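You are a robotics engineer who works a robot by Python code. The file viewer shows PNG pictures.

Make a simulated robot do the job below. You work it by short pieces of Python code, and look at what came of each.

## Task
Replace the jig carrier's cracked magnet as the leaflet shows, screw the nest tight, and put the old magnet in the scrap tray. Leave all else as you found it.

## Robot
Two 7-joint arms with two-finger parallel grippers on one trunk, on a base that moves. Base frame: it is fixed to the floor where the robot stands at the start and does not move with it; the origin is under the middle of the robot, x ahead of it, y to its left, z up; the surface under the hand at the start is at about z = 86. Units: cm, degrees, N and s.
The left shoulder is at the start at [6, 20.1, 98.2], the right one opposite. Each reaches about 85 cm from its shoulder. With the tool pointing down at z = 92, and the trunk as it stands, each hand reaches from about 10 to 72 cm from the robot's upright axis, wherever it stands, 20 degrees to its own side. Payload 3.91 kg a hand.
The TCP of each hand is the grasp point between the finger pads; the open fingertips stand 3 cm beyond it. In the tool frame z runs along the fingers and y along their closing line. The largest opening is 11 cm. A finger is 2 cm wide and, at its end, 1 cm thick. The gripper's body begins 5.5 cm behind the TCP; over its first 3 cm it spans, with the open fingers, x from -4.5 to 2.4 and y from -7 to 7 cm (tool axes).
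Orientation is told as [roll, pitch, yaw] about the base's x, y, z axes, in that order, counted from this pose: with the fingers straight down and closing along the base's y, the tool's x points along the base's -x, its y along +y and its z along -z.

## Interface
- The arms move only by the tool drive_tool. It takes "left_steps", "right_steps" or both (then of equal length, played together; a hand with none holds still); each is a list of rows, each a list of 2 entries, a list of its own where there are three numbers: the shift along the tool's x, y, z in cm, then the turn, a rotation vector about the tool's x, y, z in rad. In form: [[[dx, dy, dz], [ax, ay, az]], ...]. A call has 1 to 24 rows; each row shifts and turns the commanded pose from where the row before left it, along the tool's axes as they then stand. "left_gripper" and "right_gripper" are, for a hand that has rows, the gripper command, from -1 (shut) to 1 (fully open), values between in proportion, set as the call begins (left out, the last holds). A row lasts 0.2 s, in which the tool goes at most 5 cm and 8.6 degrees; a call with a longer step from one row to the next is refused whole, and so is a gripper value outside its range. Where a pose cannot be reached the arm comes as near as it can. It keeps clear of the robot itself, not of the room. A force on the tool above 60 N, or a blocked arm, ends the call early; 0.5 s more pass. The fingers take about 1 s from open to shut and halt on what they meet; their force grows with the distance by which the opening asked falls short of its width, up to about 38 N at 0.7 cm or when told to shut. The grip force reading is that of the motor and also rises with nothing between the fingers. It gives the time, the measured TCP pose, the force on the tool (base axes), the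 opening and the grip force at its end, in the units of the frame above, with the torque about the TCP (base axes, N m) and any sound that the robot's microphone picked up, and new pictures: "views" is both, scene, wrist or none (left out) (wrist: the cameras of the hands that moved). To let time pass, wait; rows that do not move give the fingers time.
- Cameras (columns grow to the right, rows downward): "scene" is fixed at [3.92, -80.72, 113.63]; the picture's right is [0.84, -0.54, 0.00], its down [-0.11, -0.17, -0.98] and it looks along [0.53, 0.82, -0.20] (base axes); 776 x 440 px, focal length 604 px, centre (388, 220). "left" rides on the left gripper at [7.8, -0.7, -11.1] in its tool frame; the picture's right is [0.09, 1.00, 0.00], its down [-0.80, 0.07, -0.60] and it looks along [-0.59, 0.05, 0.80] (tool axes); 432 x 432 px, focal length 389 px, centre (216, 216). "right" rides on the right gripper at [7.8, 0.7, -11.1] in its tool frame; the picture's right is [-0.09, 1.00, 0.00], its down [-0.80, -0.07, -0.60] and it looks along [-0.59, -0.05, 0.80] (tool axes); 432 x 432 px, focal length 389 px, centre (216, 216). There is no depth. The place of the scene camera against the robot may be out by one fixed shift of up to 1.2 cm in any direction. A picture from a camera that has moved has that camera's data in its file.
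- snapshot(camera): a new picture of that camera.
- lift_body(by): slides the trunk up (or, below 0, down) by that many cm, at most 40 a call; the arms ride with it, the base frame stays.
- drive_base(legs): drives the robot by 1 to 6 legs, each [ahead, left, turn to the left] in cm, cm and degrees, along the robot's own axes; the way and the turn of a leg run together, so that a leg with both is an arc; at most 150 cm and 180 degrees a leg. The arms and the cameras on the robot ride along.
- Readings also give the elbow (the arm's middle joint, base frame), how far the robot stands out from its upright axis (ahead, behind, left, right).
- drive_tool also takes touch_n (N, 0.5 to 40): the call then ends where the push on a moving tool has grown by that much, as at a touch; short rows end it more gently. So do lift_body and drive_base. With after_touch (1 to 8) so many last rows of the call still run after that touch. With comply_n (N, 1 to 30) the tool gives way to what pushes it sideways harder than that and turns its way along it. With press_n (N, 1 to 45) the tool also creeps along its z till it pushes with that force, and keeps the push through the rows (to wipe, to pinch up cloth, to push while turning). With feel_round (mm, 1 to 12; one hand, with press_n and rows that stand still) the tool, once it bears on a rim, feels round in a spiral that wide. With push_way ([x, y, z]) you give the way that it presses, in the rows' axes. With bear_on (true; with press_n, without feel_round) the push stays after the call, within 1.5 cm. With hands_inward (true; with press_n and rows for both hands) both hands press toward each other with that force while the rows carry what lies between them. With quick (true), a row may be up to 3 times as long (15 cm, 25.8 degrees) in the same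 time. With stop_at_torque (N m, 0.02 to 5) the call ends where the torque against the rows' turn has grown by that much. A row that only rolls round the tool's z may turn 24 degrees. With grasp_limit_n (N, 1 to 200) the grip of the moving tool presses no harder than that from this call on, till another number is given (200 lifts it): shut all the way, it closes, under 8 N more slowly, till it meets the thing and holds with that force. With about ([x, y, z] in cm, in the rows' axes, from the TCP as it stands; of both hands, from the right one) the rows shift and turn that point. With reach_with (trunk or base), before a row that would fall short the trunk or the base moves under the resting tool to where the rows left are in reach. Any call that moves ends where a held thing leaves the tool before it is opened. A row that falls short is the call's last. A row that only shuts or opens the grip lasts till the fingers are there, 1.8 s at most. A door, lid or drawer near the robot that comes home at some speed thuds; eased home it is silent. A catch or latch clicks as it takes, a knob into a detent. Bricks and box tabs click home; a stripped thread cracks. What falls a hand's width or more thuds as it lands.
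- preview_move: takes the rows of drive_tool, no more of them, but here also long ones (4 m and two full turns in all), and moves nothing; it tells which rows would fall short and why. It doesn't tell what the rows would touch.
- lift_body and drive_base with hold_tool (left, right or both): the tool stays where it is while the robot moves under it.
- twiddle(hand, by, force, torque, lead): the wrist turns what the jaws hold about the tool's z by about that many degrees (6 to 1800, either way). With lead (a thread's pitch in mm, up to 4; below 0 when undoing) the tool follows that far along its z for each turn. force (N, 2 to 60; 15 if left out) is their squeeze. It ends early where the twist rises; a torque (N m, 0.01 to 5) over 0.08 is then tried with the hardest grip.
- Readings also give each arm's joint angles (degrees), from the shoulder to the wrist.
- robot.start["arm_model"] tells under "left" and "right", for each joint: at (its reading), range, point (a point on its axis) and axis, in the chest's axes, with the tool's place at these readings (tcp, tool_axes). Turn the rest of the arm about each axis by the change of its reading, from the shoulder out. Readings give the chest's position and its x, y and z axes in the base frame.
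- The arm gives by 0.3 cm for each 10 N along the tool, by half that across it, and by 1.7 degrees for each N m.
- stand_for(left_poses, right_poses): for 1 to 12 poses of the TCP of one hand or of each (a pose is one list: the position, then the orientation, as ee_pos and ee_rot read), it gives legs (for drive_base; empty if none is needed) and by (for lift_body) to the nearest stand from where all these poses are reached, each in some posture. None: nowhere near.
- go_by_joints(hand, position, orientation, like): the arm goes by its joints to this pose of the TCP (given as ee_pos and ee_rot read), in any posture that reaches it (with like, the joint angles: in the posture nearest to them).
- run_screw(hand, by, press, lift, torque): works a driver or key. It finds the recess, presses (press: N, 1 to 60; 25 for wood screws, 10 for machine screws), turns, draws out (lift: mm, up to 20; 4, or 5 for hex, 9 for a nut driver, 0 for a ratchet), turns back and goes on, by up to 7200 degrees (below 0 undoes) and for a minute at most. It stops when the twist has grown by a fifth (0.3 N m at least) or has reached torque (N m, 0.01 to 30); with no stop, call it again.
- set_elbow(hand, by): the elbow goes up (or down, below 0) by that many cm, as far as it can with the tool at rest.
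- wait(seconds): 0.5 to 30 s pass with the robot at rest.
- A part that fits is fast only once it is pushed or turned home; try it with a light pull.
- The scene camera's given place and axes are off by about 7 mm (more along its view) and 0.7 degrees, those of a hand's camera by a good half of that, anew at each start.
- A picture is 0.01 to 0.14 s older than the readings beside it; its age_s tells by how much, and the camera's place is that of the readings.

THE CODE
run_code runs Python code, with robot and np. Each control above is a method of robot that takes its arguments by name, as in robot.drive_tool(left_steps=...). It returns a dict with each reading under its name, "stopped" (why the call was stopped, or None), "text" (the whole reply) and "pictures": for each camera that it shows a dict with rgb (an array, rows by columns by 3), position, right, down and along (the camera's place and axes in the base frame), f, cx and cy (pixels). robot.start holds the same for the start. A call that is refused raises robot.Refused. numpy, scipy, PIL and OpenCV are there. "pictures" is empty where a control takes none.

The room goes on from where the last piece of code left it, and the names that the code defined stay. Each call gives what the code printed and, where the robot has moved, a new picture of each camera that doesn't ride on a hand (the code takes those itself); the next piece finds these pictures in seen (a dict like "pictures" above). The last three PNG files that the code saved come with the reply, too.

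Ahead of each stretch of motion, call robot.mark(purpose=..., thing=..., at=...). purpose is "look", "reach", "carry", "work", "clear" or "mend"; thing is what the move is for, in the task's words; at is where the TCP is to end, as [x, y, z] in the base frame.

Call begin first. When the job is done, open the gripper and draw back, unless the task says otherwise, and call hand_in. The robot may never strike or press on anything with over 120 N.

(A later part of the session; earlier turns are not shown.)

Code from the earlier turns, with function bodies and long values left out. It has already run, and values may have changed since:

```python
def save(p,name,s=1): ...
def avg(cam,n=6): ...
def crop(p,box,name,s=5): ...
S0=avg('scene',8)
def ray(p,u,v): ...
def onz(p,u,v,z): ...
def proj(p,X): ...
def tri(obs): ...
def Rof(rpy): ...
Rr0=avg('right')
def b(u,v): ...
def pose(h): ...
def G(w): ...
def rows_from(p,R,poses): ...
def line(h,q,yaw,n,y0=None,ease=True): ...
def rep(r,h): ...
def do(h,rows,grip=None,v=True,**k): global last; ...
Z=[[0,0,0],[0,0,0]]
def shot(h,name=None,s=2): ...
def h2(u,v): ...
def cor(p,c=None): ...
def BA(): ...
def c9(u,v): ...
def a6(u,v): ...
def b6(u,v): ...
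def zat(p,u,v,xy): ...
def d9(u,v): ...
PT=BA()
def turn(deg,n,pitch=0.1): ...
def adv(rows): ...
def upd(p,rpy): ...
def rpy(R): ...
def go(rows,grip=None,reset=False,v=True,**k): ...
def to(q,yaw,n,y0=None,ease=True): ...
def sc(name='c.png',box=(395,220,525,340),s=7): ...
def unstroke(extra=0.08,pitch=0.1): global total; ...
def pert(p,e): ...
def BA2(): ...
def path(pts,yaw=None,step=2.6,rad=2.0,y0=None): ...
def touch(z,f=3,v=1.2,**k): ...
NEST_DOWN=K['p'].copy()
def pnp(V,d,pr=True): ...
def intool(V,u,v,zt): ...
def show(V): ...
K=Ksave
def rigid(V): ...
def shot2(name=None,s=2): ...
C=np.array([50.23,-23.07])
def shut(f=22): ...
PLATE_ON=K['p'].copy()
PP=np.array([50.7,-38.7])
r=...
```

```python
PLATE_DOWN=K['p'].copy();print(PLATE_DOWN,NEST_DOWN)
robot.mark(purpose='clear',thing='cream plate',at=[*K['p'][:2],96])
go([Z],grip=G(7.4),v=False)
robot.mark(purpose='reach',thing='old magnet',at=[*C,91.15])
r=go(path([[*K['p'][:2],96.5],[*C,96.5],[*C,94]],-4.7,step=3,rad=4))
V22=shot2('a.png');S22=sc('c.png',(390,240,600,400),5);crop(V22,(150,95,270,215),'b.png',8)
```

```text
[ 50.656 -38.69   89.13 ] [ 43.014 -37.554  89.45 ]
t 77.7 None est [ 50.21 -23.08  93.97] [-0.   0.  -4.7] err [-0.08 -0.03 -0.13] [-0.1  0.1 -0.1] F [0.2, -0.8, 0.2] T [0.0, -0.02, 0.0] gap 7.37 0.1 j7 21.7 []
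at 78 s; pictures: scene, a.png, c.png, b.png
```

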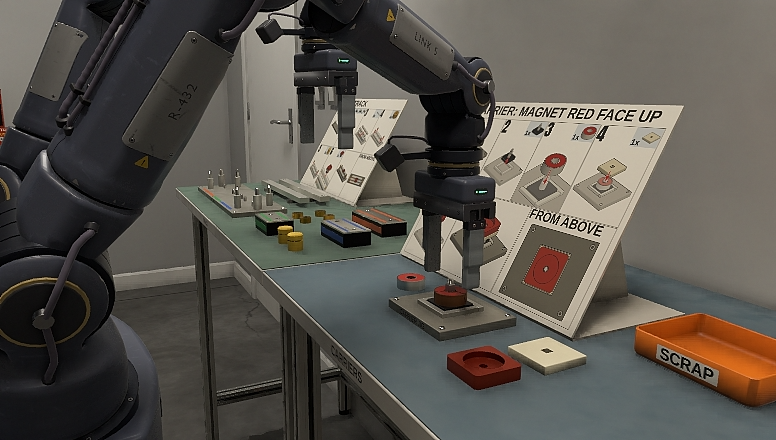

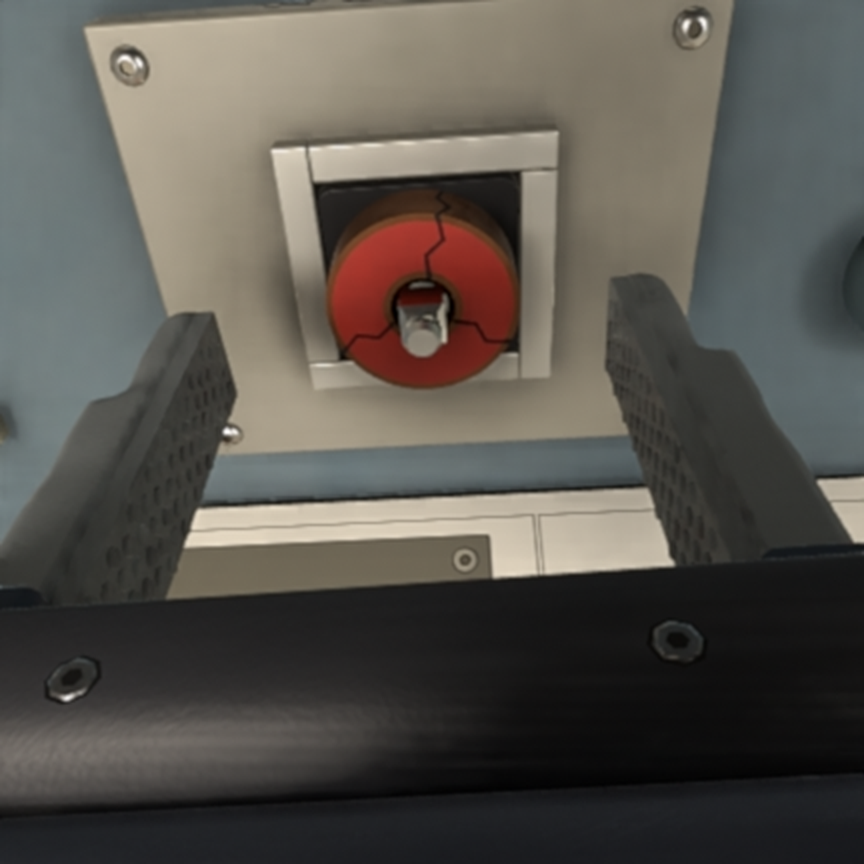

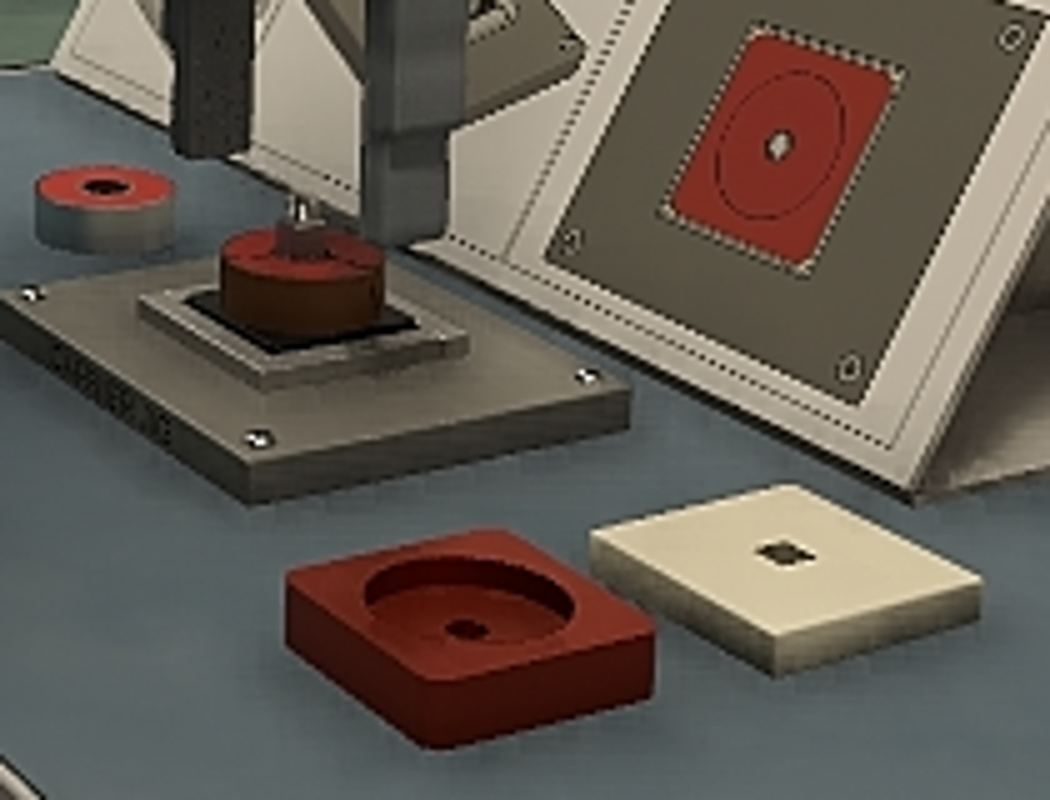

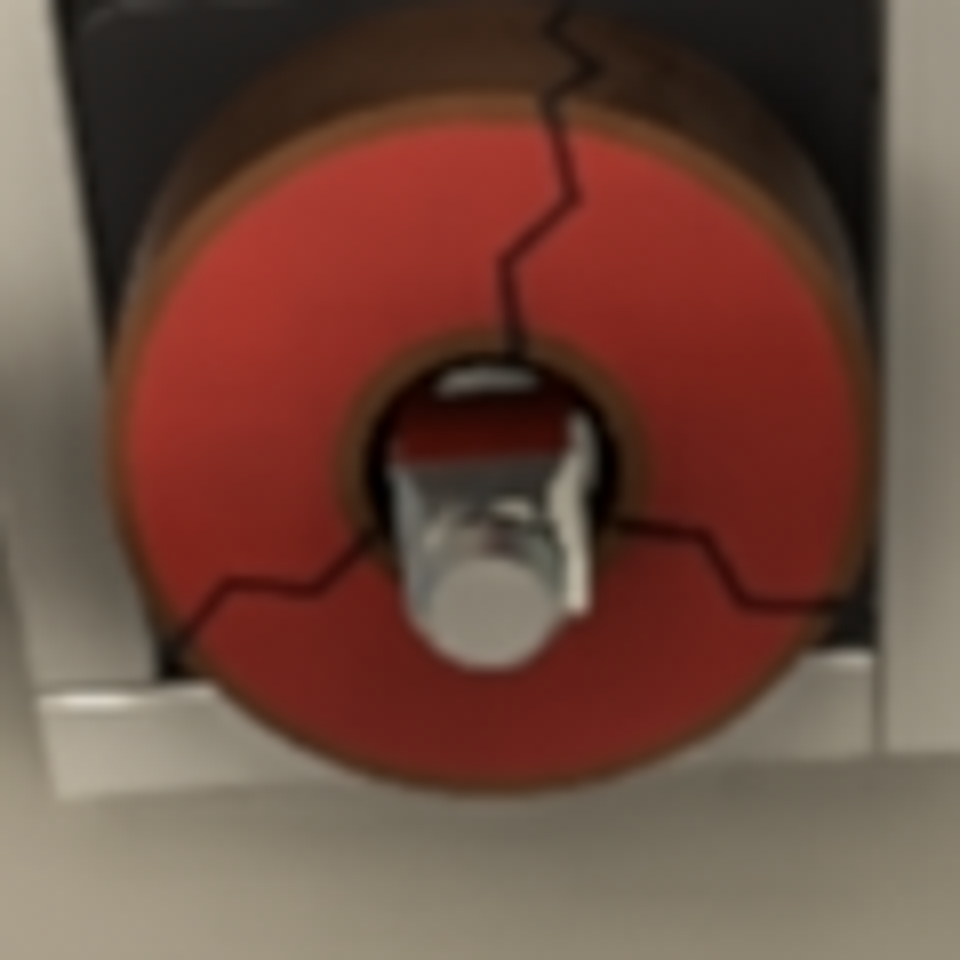

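```python
def circ(c,uv,z):
    X=np.array([onz(c,u,v,z)[:2] for u,v in uv]);s=np.linalg.lstsq(np.c_[2*X,np.ones(len(X))],(X**2).sum(1),rcond=None)[0];rr=np.sqrt(s[2]+s[:2]@s[:2])
    return s[:2].round(3),round(rr,3),np.std(np.linalg.norm(X-s[:2],axis=1)).round(3)
q=pnp(V22,{'A':(129,65.5),'D':(692,27),'B':(231.5,432),'l2':(464,559.5)})
c=cor(q)
e8=lambda u,v:(150+u/8,95+v/8)
mo=circ(c,[e8(*u) for u in [(107,440),(490,90),(883,440),(500,797),(215,690),(810,650)]],90.15)
print(mo,circ(c,[e8(*u) for u in [(365,470),(490,352),(622,460),(385,530),(605,520)]],90.15))
print('stud',onz(c,*e8(491,613),91.72),[onz(c,*e8(*u),91.0).round(2) for u in [(393,466),(580,452),(588,612)]])
print('rim',[onz(c,*h2(*u),88.45).round(2) for u in [(273,148),(558,130),(550,377),(315,389)]])
K['p']=.3*K['p']+.7*q['tp'];print(K['p'])
assert np.linalg.norm(mo[0]-C)<.25
robot.mark(purpose='reach',thing='old magnet',at=[*mo[0],91.1])
r=go(to([*mo[0],91.1],-4.7,4),grip=G(6))
V23a=shot2();S23a=sc('b.png',(410,250,500,320),12)
```

```text
pnp [ 50.08 -23.2   94.01] [-0.08 -0.07 -4.85] K [ 50.21 -23.08  93.97] rms 1.25
(array([ 50.266, -23.071]), np.float64(2.066), np.float64(0.011)) (array([ 50.261, -23.079]), np.float64(0.68), np.float64(0.005))
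stud [ 50.22590948 -23.07009291  91.72      ] [array([ 49.72, -23.48,  91.  ]), array([ 49.81, -22.55,  91.  ]), array([ 50.72, -22.66,  91.  ])]
rim [array([ 46.94, -25.65,  88.45]), array([ 47.63, -19.78,  88.45]), array([ 53.61, -20.46,  88.45]), array([ 52.91, -26.38,  88.45])]
[ 50.11932586 -23.16478756  93.9964678 ]
t 78.8 None est [ 50.31 -23.03  91.12] [-0.  -0.  -4.7] err [0.21 0.19 0.11] [-0.2 -0.1 -0.1] F [0.2, 0.6, -0.3] T [0.01, 0.03, -0.01] gap 6.03 0.1 j7 22.7 []
at 79 s; pictures: scene, b.png
```

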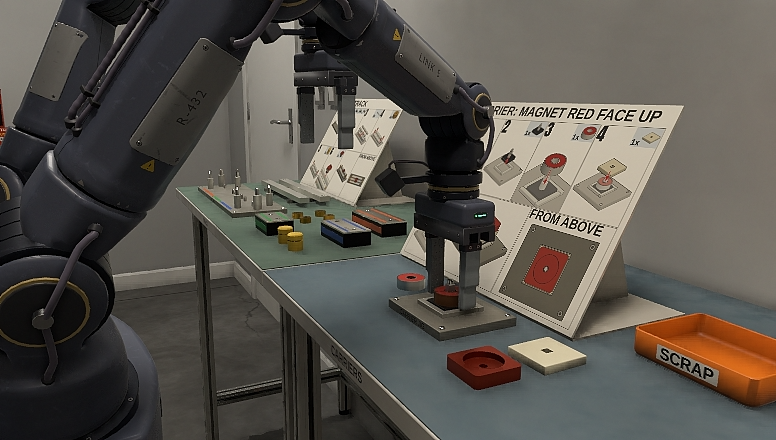

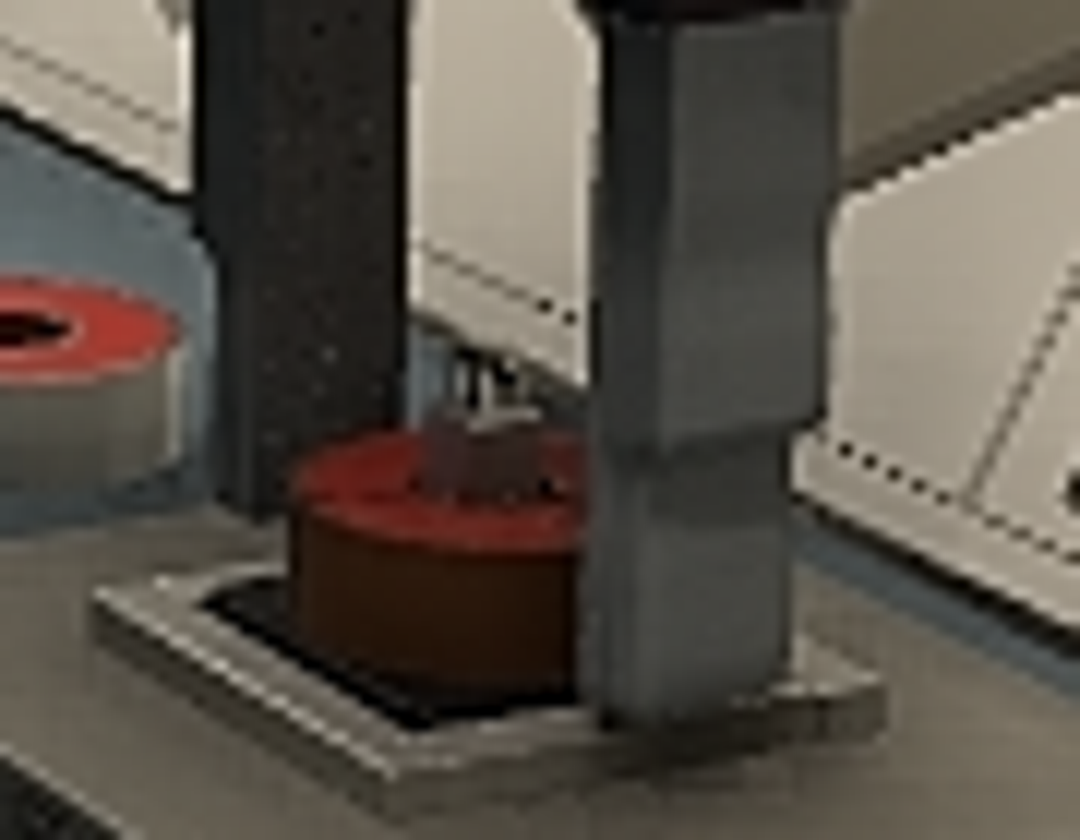

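```python
r=shut(22)
V23=shot2('a.png');MAG_ON=K['p'].copy()
robot.mark(purpose='carry',thing='old magnet',at=[*MAG_ON[:2],92.3])
r=go(to([*MAG_ON[:2],92.3],-4.7,5),touch_n=12)
V24=shot2('b.png');S24=sc('c.png',(410,240,500,320),12);
```

```text
t 80.2 None est [ 50.33 -23.03  91.15] [-0.   0.  -4.7] err [0.12 0.03 0.14] [ 0.   0.1 -0.1] F [-0.6, -0.3, 1.4] T [0.01, 0.01, -0.01] gap 4.14 22.3 j7 22.4 []
t 81.6 None est [ 50.35 -23.    92.32] [-0.   0.  -4.7] err [0.07 0.12 0.12] [-0.1  0.3 -0.1] F [0.2, 0.7, -0.6] T [0.02, 0.01, 0.03] gap 4.14 22.3 j7 22.1 []
at 82 s; pictures: scene, a.png, b.png, c.png
```

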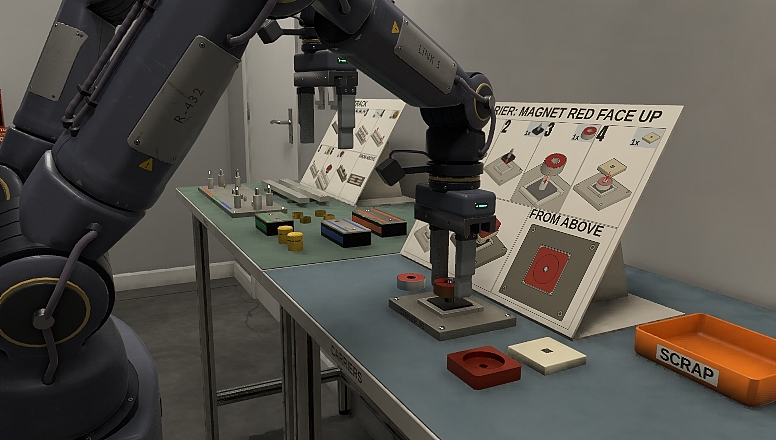

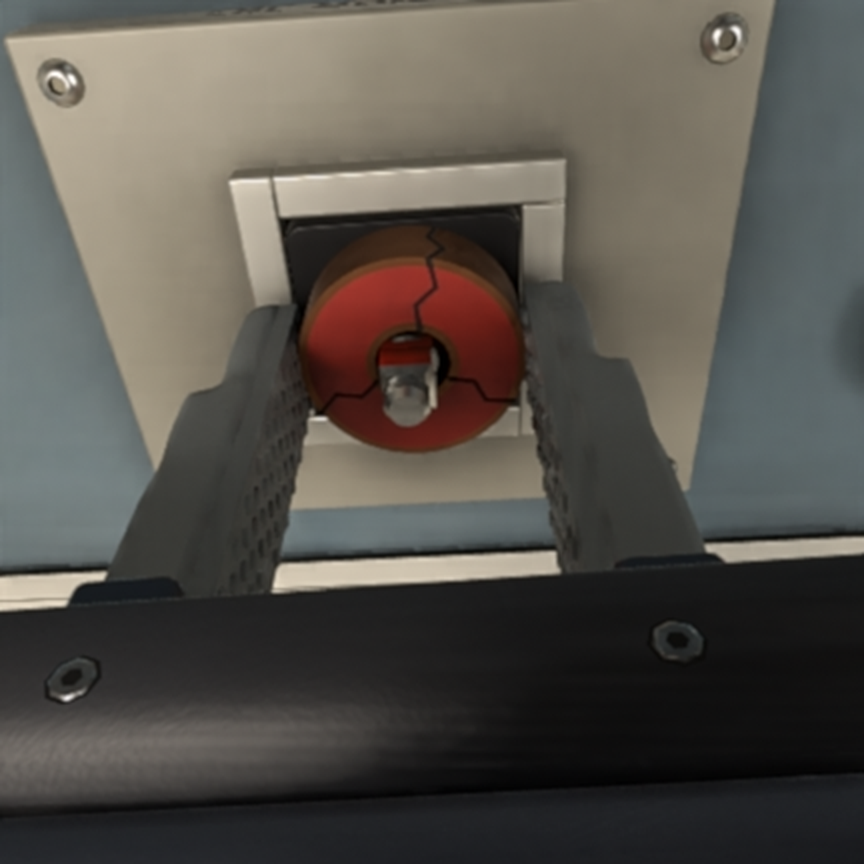

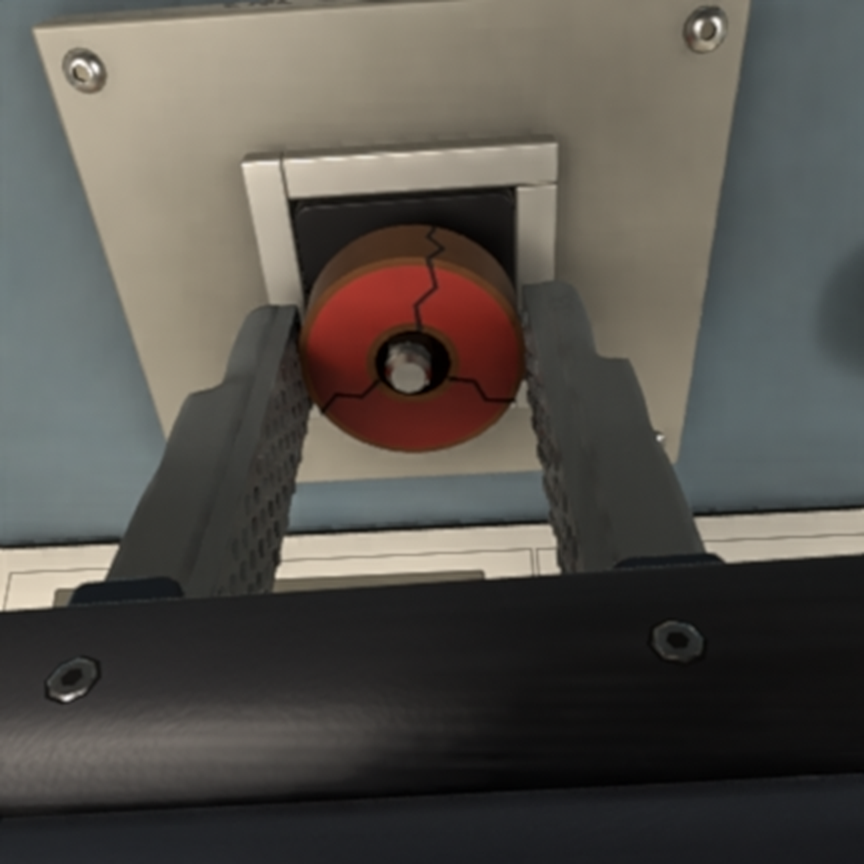

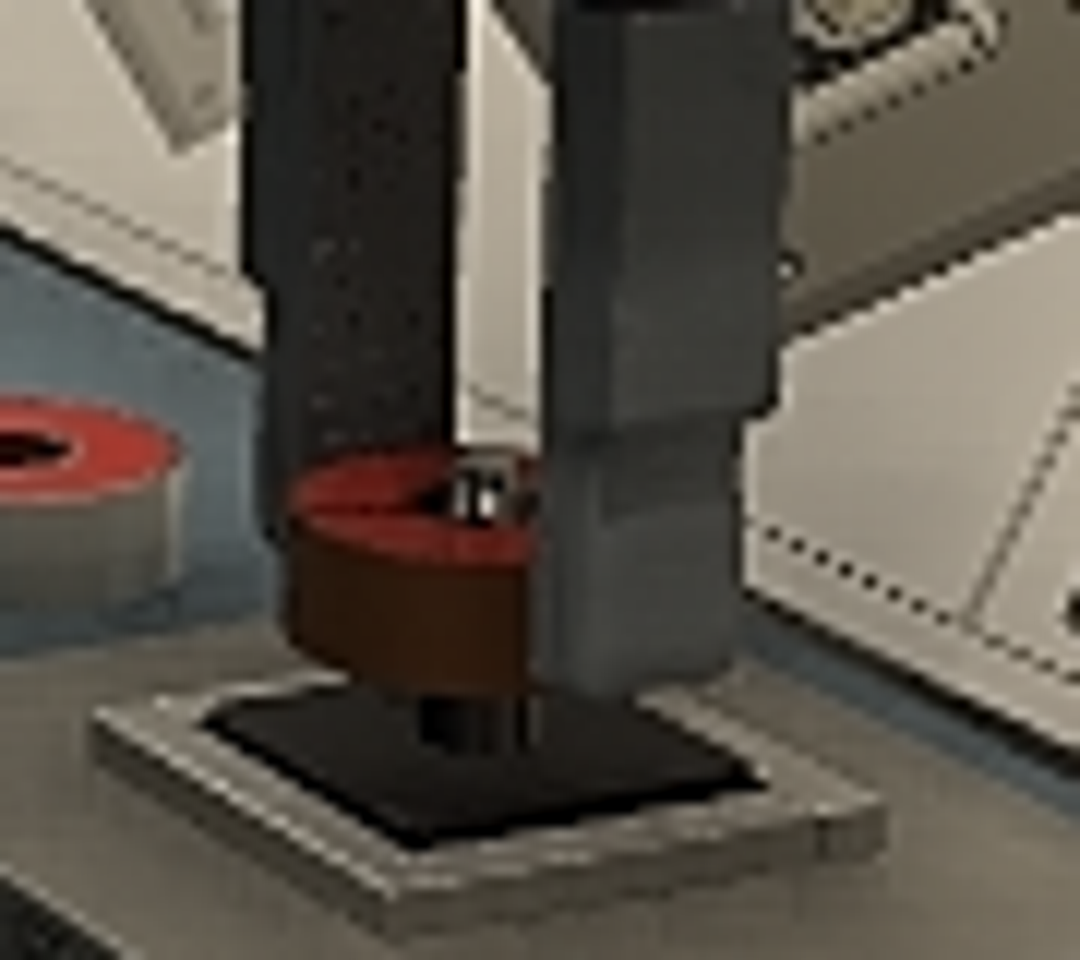

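```python
cS=cor(S0);cR=cor(pert(Rr0,Rr0['e']))
crop(S22,(620,290,776,420),'a.png',7)
print(tri([(cS,757,382),(cR,94,294)]))
for z in (89.3,89.8): print([onz(cS,u,v,z).round(1) for u,v in [(635,327),(703,313),(757,383)]])
print('foot',onz(cS,756,407,86.9),onz(cS,636,353,86.9),onz(cR,97,274,86.9),onz(cR,229,275,86.9))
print('other',onz(cR,42,277,86.9),onz(cR,49,300,86.9),onz(cR,1,157,87.5))
```

```text
(array([ 58.55820649, -55.77201042,  89.44173846]), [array([ 1.6, -1.4]), array([ 0.8, -1.7])])
[array([ 60.8, -41.9,  89.3]), array([ 71.2, -43.5,  89.3]), array([ 58.3, -55.8,  89.3])]
[array([ 59.7, -42.6,  89.8]), array([ 69.9, -44.2,  89.8]), array([ 57.2, -56.3,  89.8])]
foot [ 58.65342223 -55.80900118  86.9       ] [ 59.82192082 -42.91538034  86.9       ] [ 58.50819829 -56.14954184  86.9       ] [ 60.02272664 -42.3674846   86.9       ]
other [ 58.36942608 -62.0192127   86.9       ] [ 61.91708978 -62.51306139  86.9       ] [ 44.04545136 -60.0511075   87.5       ]
at 82 s; pictures: a.png
```

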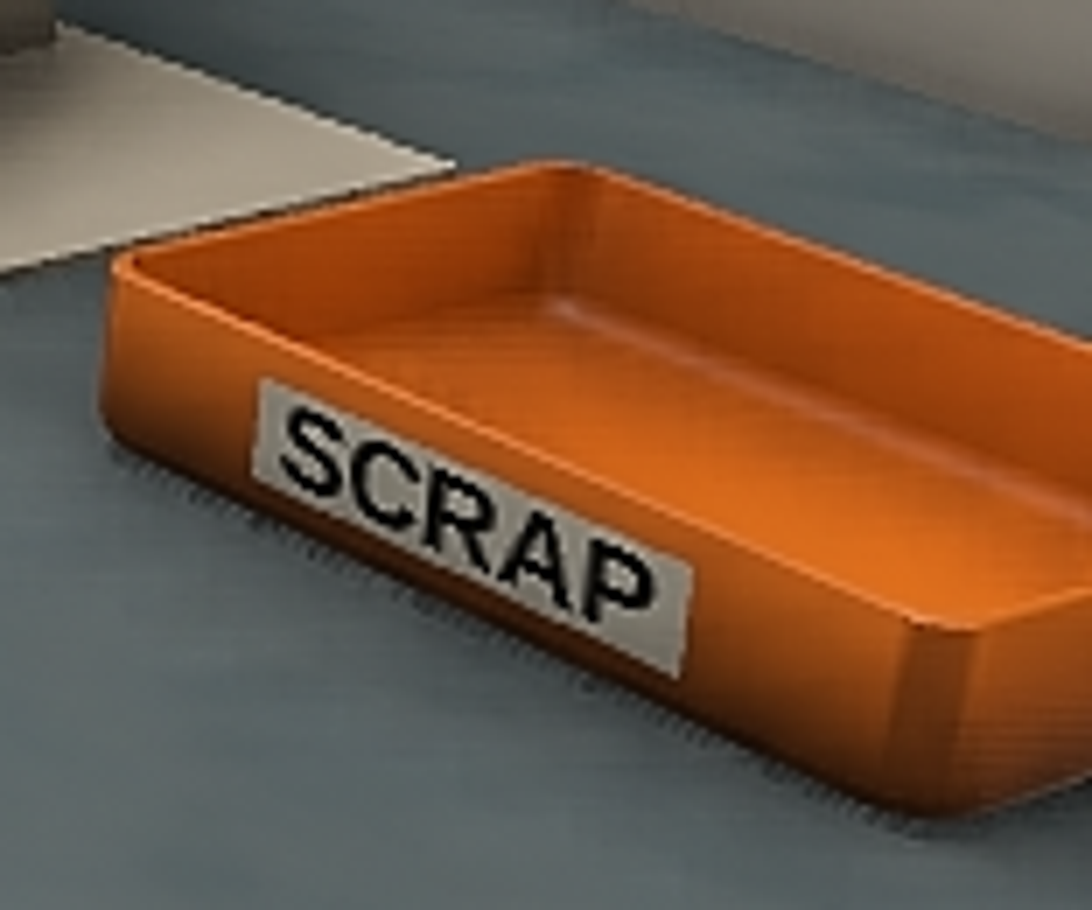

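```python
for T in ([63.2,-49.8],[62.8,-48],[62.6,-47.5]):
    rows=path([[*K['p'][:2],97],[52,-44,97],[*T,96],[*T,89.5]],-6.7,step=2.6,rad=4)
    print(T,len(rows),robot.preview_move(right_steps=rows)['text'])
am=robot.start['arm_model']['right'];pp=np.array(am['point']);print(np.linalg.norm(pp[3]-pp[1]),np.linalg.norm(pp[5]-pp[3]))
```

```text
[63.2, -49.8] 18 right hand would fall short: row 14 (row 14: joint 4 at its end (1 is at the shoulder); short by 1.2 cm and 0.0 degrees; the last pose is in reach with the trunk moved by 5.0 cm; with reach_with the robot looks for a place from which the rows are in reach)
[62.8, -48] 17 every row is in reach
[62.6, -47.5] 17 every row is in reach
33.798099058970756 31.200926268301714
at 82 s; pictures: scene
```

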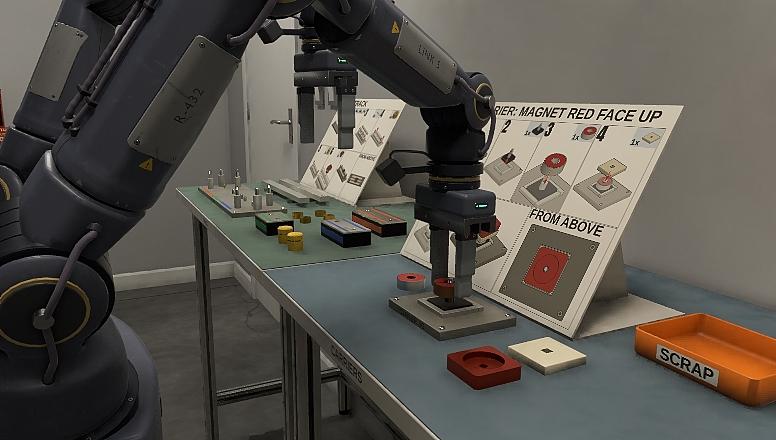

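```python
def path(pts,yaw=None,step=2.6,rad=2.0,y0=None,pitch=0):
    P_=[K['p'].copy()]+[np.array(q,float) for q in pts];D=[P_[0]]
    for i in range(1,len(P_)-1):
        a,m,c=P_[i-1],P_[i],P_[i+1];la,lc=np.linalg.norm(a-m),np.linalg.norm(c-m)
        A=m+(a-m)/la*min(rad,la*.5);B=m+(c-m)/lc*min(rad,lc*.5)
        D+=[(1-s)**2*A+2*s*(1-s)*m+s*s*B for s in np.linspace(0,1,12)]
    D=np.array(D+[P_[-1]]);L=np.r_[0,np.cumsum(np.linalg.norm(np.diff(D,axis=0),axis=1))]
    r0=rpy(K['R']);yaw=r0[2] if yaw is None else yaw;r0[2]+=360*round(((yaw if y0 is None else y0)-r0[2])/360)
    n=int(min(24,max(np.ceil(L[-1]/step)+1,np.ceil(abs(yaw-r0[2])/5.6),3)));ps=[]
    for i in range(1,n+1):
        s=i/n;s=.15*s+.85*(3*s*s-2*s**3)
        ps.append((np.array([np.interp(s*L[-1],L,D[:,k]) for k in range(3)]),Rof(r0+(np.array([0,pitch,yaw])-r0)*s)))
    return rows_from(K['p'],K['R'],ps)
TP=np.array([63.0,-49.3])
robot.mark(purpose='carry',thing='old magnet',at=[*TP,90])
r=go(to([*K['p'][:2],95.3],-4.7,6),touch_n=10)
V25=shot2()
if not r['stopped']:
    r=go(path([[52,-46,96.5],[*TP,95.5],[*TP,93.5]],-6.7,step=2.6,rad=6,pitch=-10))
V26=shot2('a.png');S26=sc('c.png',(576,230,776,420),5);
```

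```text
t 83.4 None est [ 50.38 -23.02  95.32] [-0.   0.  -4.7] err [ 0.17 -0.08  0.09] [-0.1  0.2 -0.1] F [0.3, 0.4, -2.0] T [-0.01, 0.0, 0.0] gap 4.14 21.6 j7 21.0 []
t 86.8 None est [ 62.98 -49.3   93.52] [ -0.  -10.   -6.7] err [-0.1   0.02  0.12] [-0.2 -0.1  0.1] F [-0.3, 0.3, -1.1] T [0.0, 0.01, -0.01] gap 4.14 22.4 j7 -14.4 []
at 87 s; pictures: scene, a.png, c.png
```

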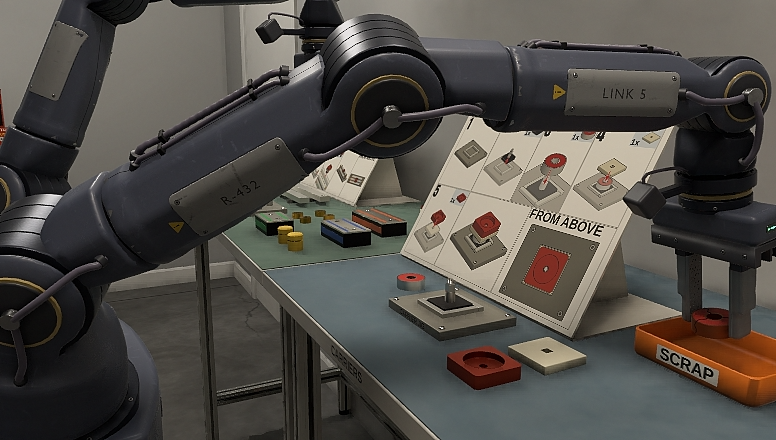

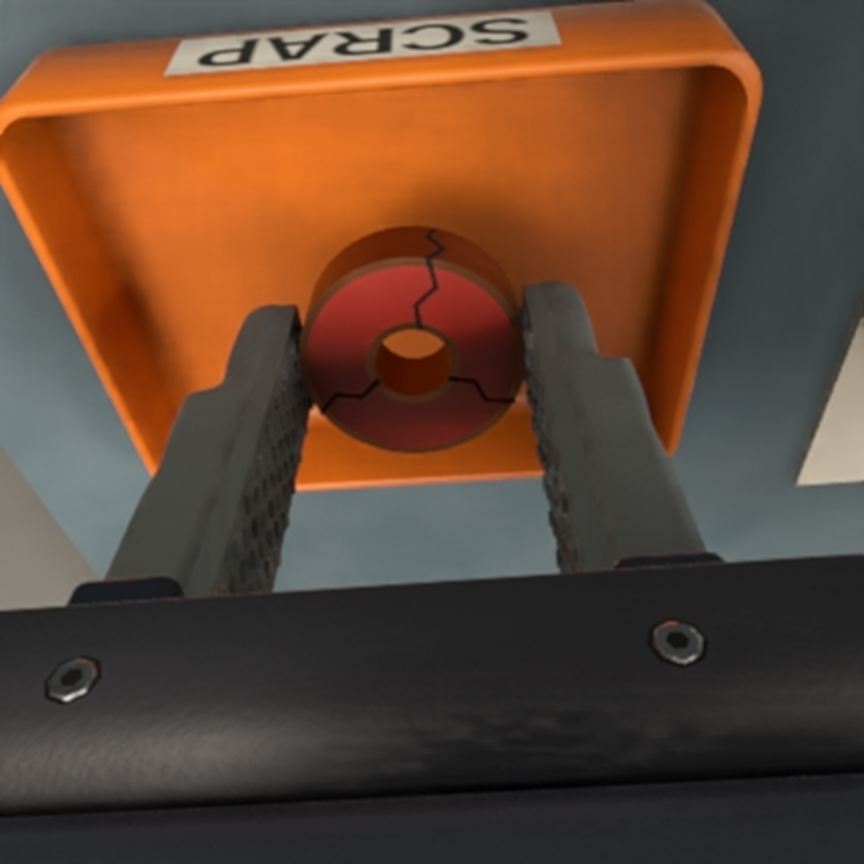

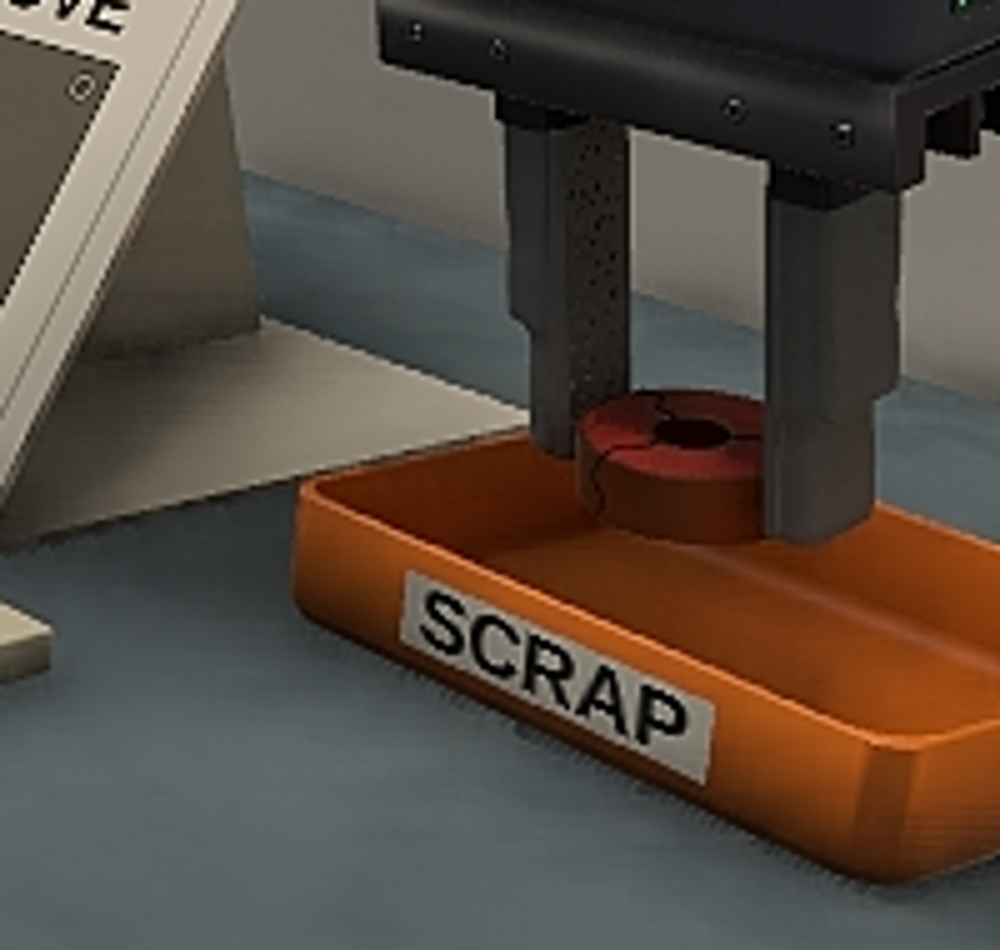

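```python
r=touch(89.4,2.5,v=2.0)
robot.mark(purpose='clear',thing='old magnet',at=[*TP,96])
go([Z],grip=G(6.2),v=False)
MG=PT['mag'][:2].copy()
robot.mark(purpose='reach',thing='new magnet',at=[*MG,89.4])
rows=path([[*K['p'][:2],96],[50.5,-45,97.5],[50.5,-18,97],[*MG,95.5],[*MG,92.5]],-4.7,step=3,rad=4)
n=len(rows);w=np.array([np.sin(np.pi*(i+.5)/12) if i<12 else 0 for i in range(n)]);w/=w.sum()
lrows=[[[3*x,11*x,0],[0,0,0]] for x in w]
t=robot.preview_move(right_steps=rows,left_steps=lrows)['text'];print(t)
if 'every row' in t: r=go(rows,left_steps=lrows)
V27=shot2('a.png');S27=sc('c.png',(376,230,776,420),3);
```

```text
t 89.5 stopped in row 11 (right hand): the force on the tool changed by as much as was asked; the commanded pose now lies on the row's line, as far along as the tool got est [ 63.05 -49.26  89.85] [ -0.  -10.   -6.7] err [0.07 0.04 0.45] [-0.2  0.   0.1] F [-0.1, -0.7, -2.6] T [-0.03, -0.04, 0.01] gap 4.14 22.8 j7 -13.8 []
every row is in reach
t 95.5 None est [ 53.11 -10.56  92.52] [ 0.  -0.  -4.7] err [ 0.03 -0.14  0.08] [ 0.1 -0.4 -0.1] F [0.3, 0.6, 0.5] T [-0.01, -0.02, -0.02] gap 6.24 0.1 j7 36.0 []
at 96 s; pictures: scene, a.png, c.png
```

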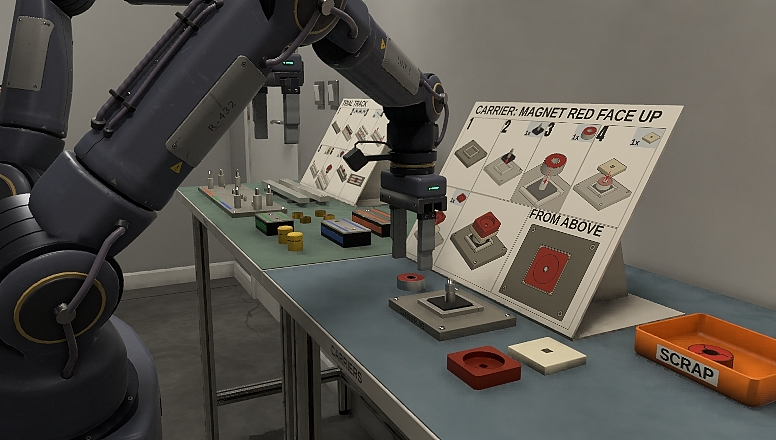

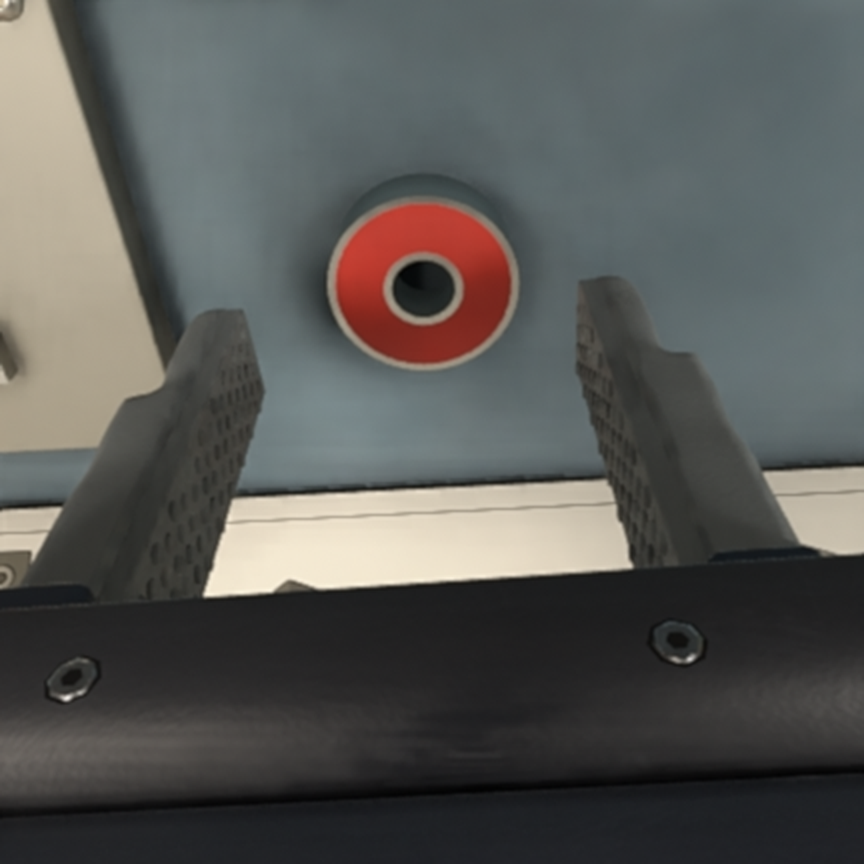

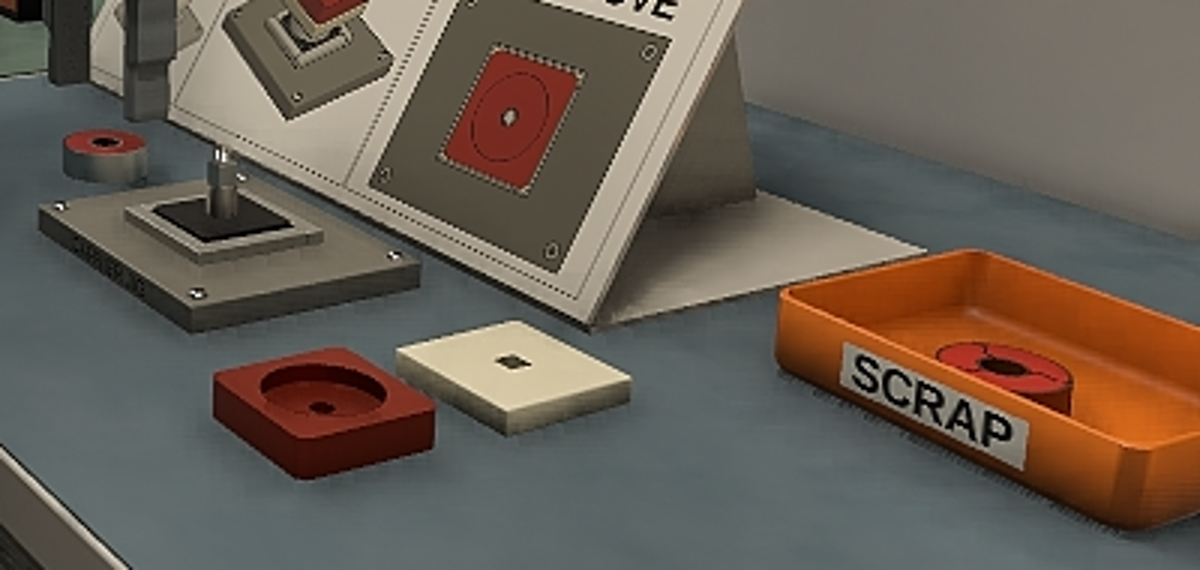

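```python
import cv2
def redring(V,box):
    im=V['rgb'][box[1]:box[3],box[0]:box[2]].astype(np.float32);im=cv2.resize(im,None,fx=4,fy=4,interpolation=cv2.INTER_CUBIC)
    m=((im[...,0]-im[...,1])/(im[...,0]+im[...,1]+1)>.3).astype(np.uint8)
    cs,_=cv2.findContours(m,cv2.RETR_LIST,cv2.CHAIN_APPROX_NONE);cs=sorted(cs,key=cv2.contourArea)[::-1][:2]
    return [(c_[::8,0]+.5)/4+box[:2] for c_ in cs]
c=cor(V27);rr=redring(V27,(150,80,275,200))
for z in (88.2,88.4,88.6): print(z,circ(c,[h2(*u) for u in [(327,283),(423,197),(519.5,283),(425,371)]],z),[circ(c,x,z) for x in rr])
pnp(V27,{'D':(6,4),'l2':(4,576)});
crop(S27,(390,90,700,345),'c.png',5)
```

```text
88.2 (array([ 53.126, -10.396]), np.float64(2.06), np.float64(0.011)) [(array([ 53.089, -10.385]), np.float64(1.861), np.float64(0.006)), (array([ 53.127, -10.39 ]), np.float64(0.884), np.float64(0.004))]
88.4 (array([ 53.029, -10.377]), np.float64(2.033), np.float64(0.011)) [(array([ 52.992, -10.367]), np.float64(1.837), np.float64(0.006)), (array([ 53.03 , -10.371]), np.float64(0.872), np.float64(0.004))]
88.6 (array([ 52.932, -10.359]), np.float64(2.006), np.float64(0.011)) [(array([ 52.896, -10.348]), np.float64(1.813), np.float64(0.005)), (array([ 52.933, -10.353]), np.float64(0.861), np.float64(0.004))]
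pnp [ 52.89 -10.73  92.81] [-0.11 -0.12 -4.84] K [ 53.11 -10.56  92.52] rms 1.43
at 96 s; pictures: c.png
```

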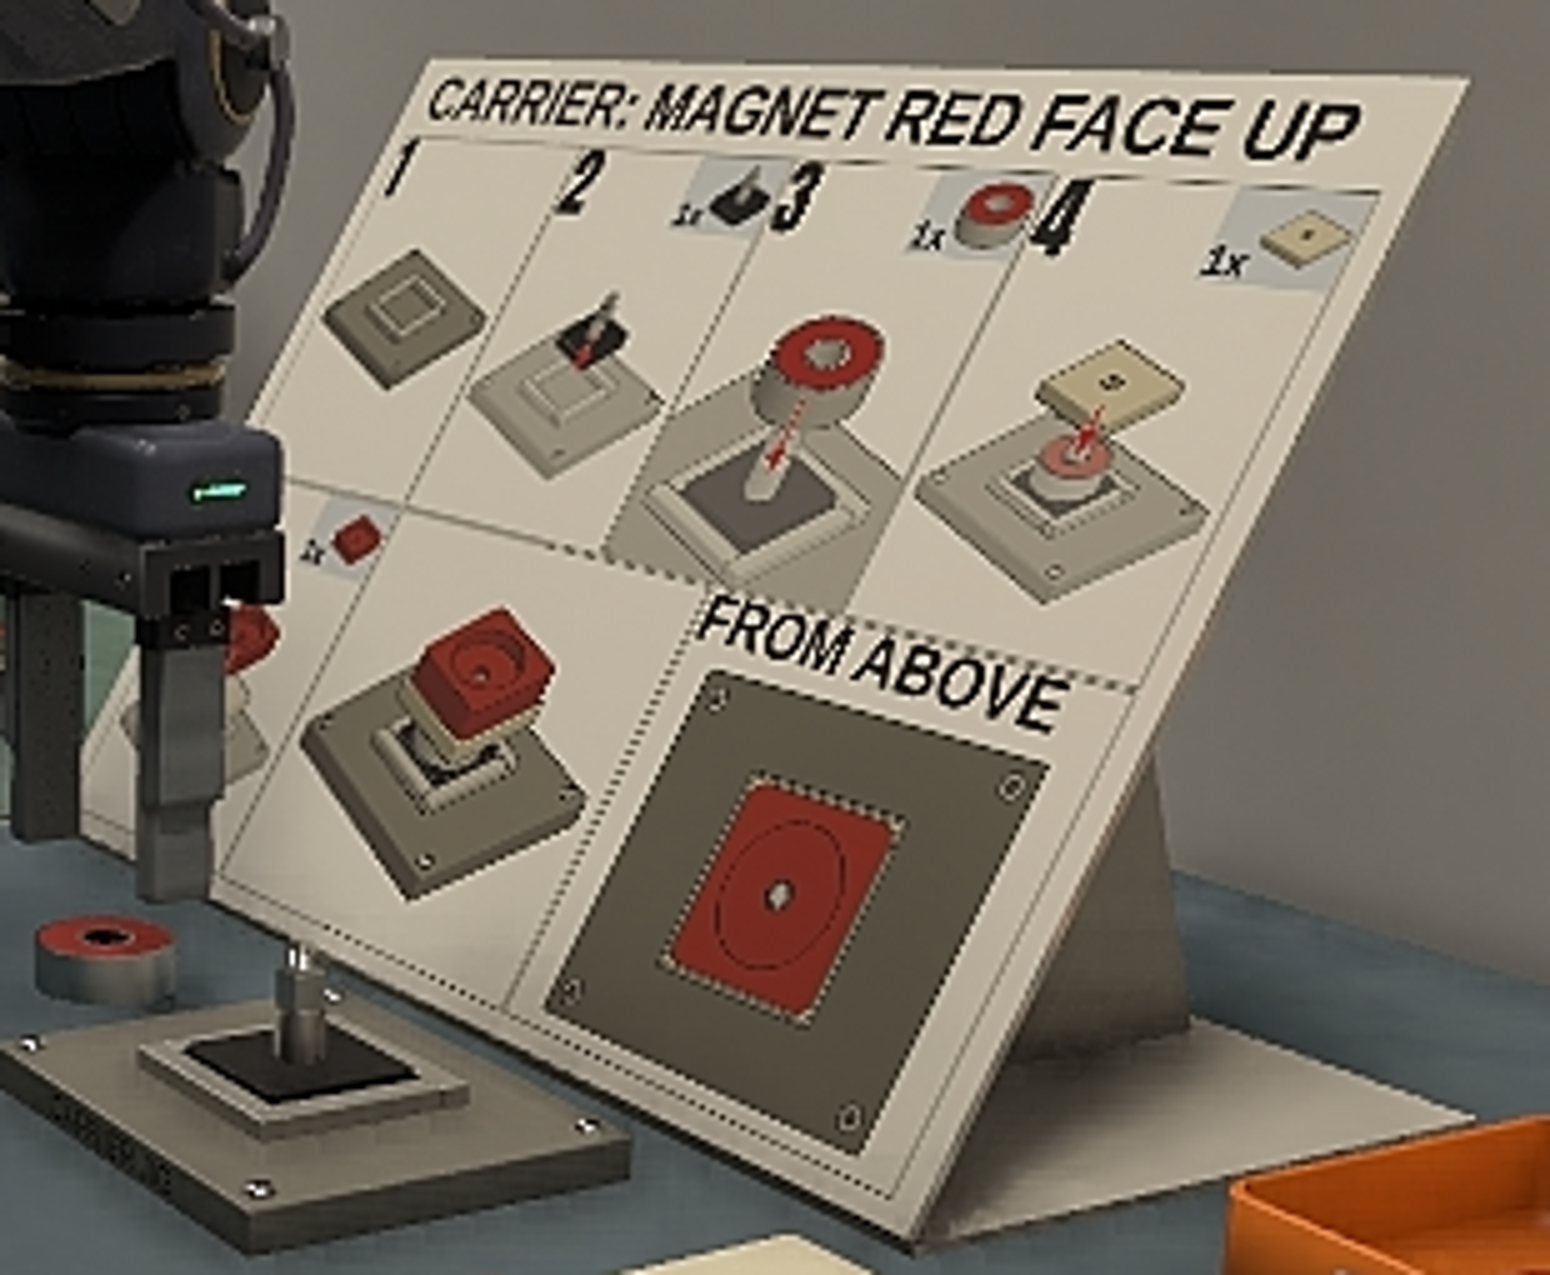

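```python
MG=np.array([53.1,-10.39])
robot.mark(purpose='reach',thing='new magnet',at=[*MG,89.3])
r=go(to([*MG,89.3],-4.7,5))
r=shut(22)
V28=shot2('a.png');S28=sc('c.png',(370,235,460,315),11);
def ring_tool(V,box=(140,110,275,240),Rr=1.865):
    rr=redring(V,box);c=cor(V);best=[]
    for zt in np.arange(.4,2.0,.02):
        X=np.array([intool(V,u,v,zt)[:2] for u,v in rr[0][::3]]);s=np.linalg.lstsq(np.c_[2*X,np.ones(len(X))],(X**2).sum(1),rcond=None)[0];r_=np.sqrt(s[2]+s[:2]@s[:2]);best.append((abs(r_-Rr),zt,s[:2],np.std(np.linalg.norm(X-s[:2],axis=1))))
    return min(best,key=lambda a:a[0])
print(ring_tool(V28))
```

```text
t 97.1 None est [ 53.11 -10.34  89.32] [-0.  -0.  -4.7] err [0.06 0.26 0.09] [-0.  -0.2 -0.2] F [0.1, 0.3, -0.2] T [0.0, -0.03, -0.04] gap 6.24 0.0 j7 37.2 []
t 99.4 None est [ 53.12 -10.3   89.33] [-0.  -0.  -4.7] err [0.05 0.17 0.08] [-0.1  0.  -0.1] F [-0.5, 0.5, -0.4] T [-0.01, -0.01, -0.01] gap 4.07 22.6 j7 36.9 []
(np.float64(0.0015230038176388128), np.float64(1.1800000000000006), array([-0.0439486 ,  0.00814035]), np.float64(0.00843168321134855))
at 99 s; pictures: scene, a.png, c.png
```

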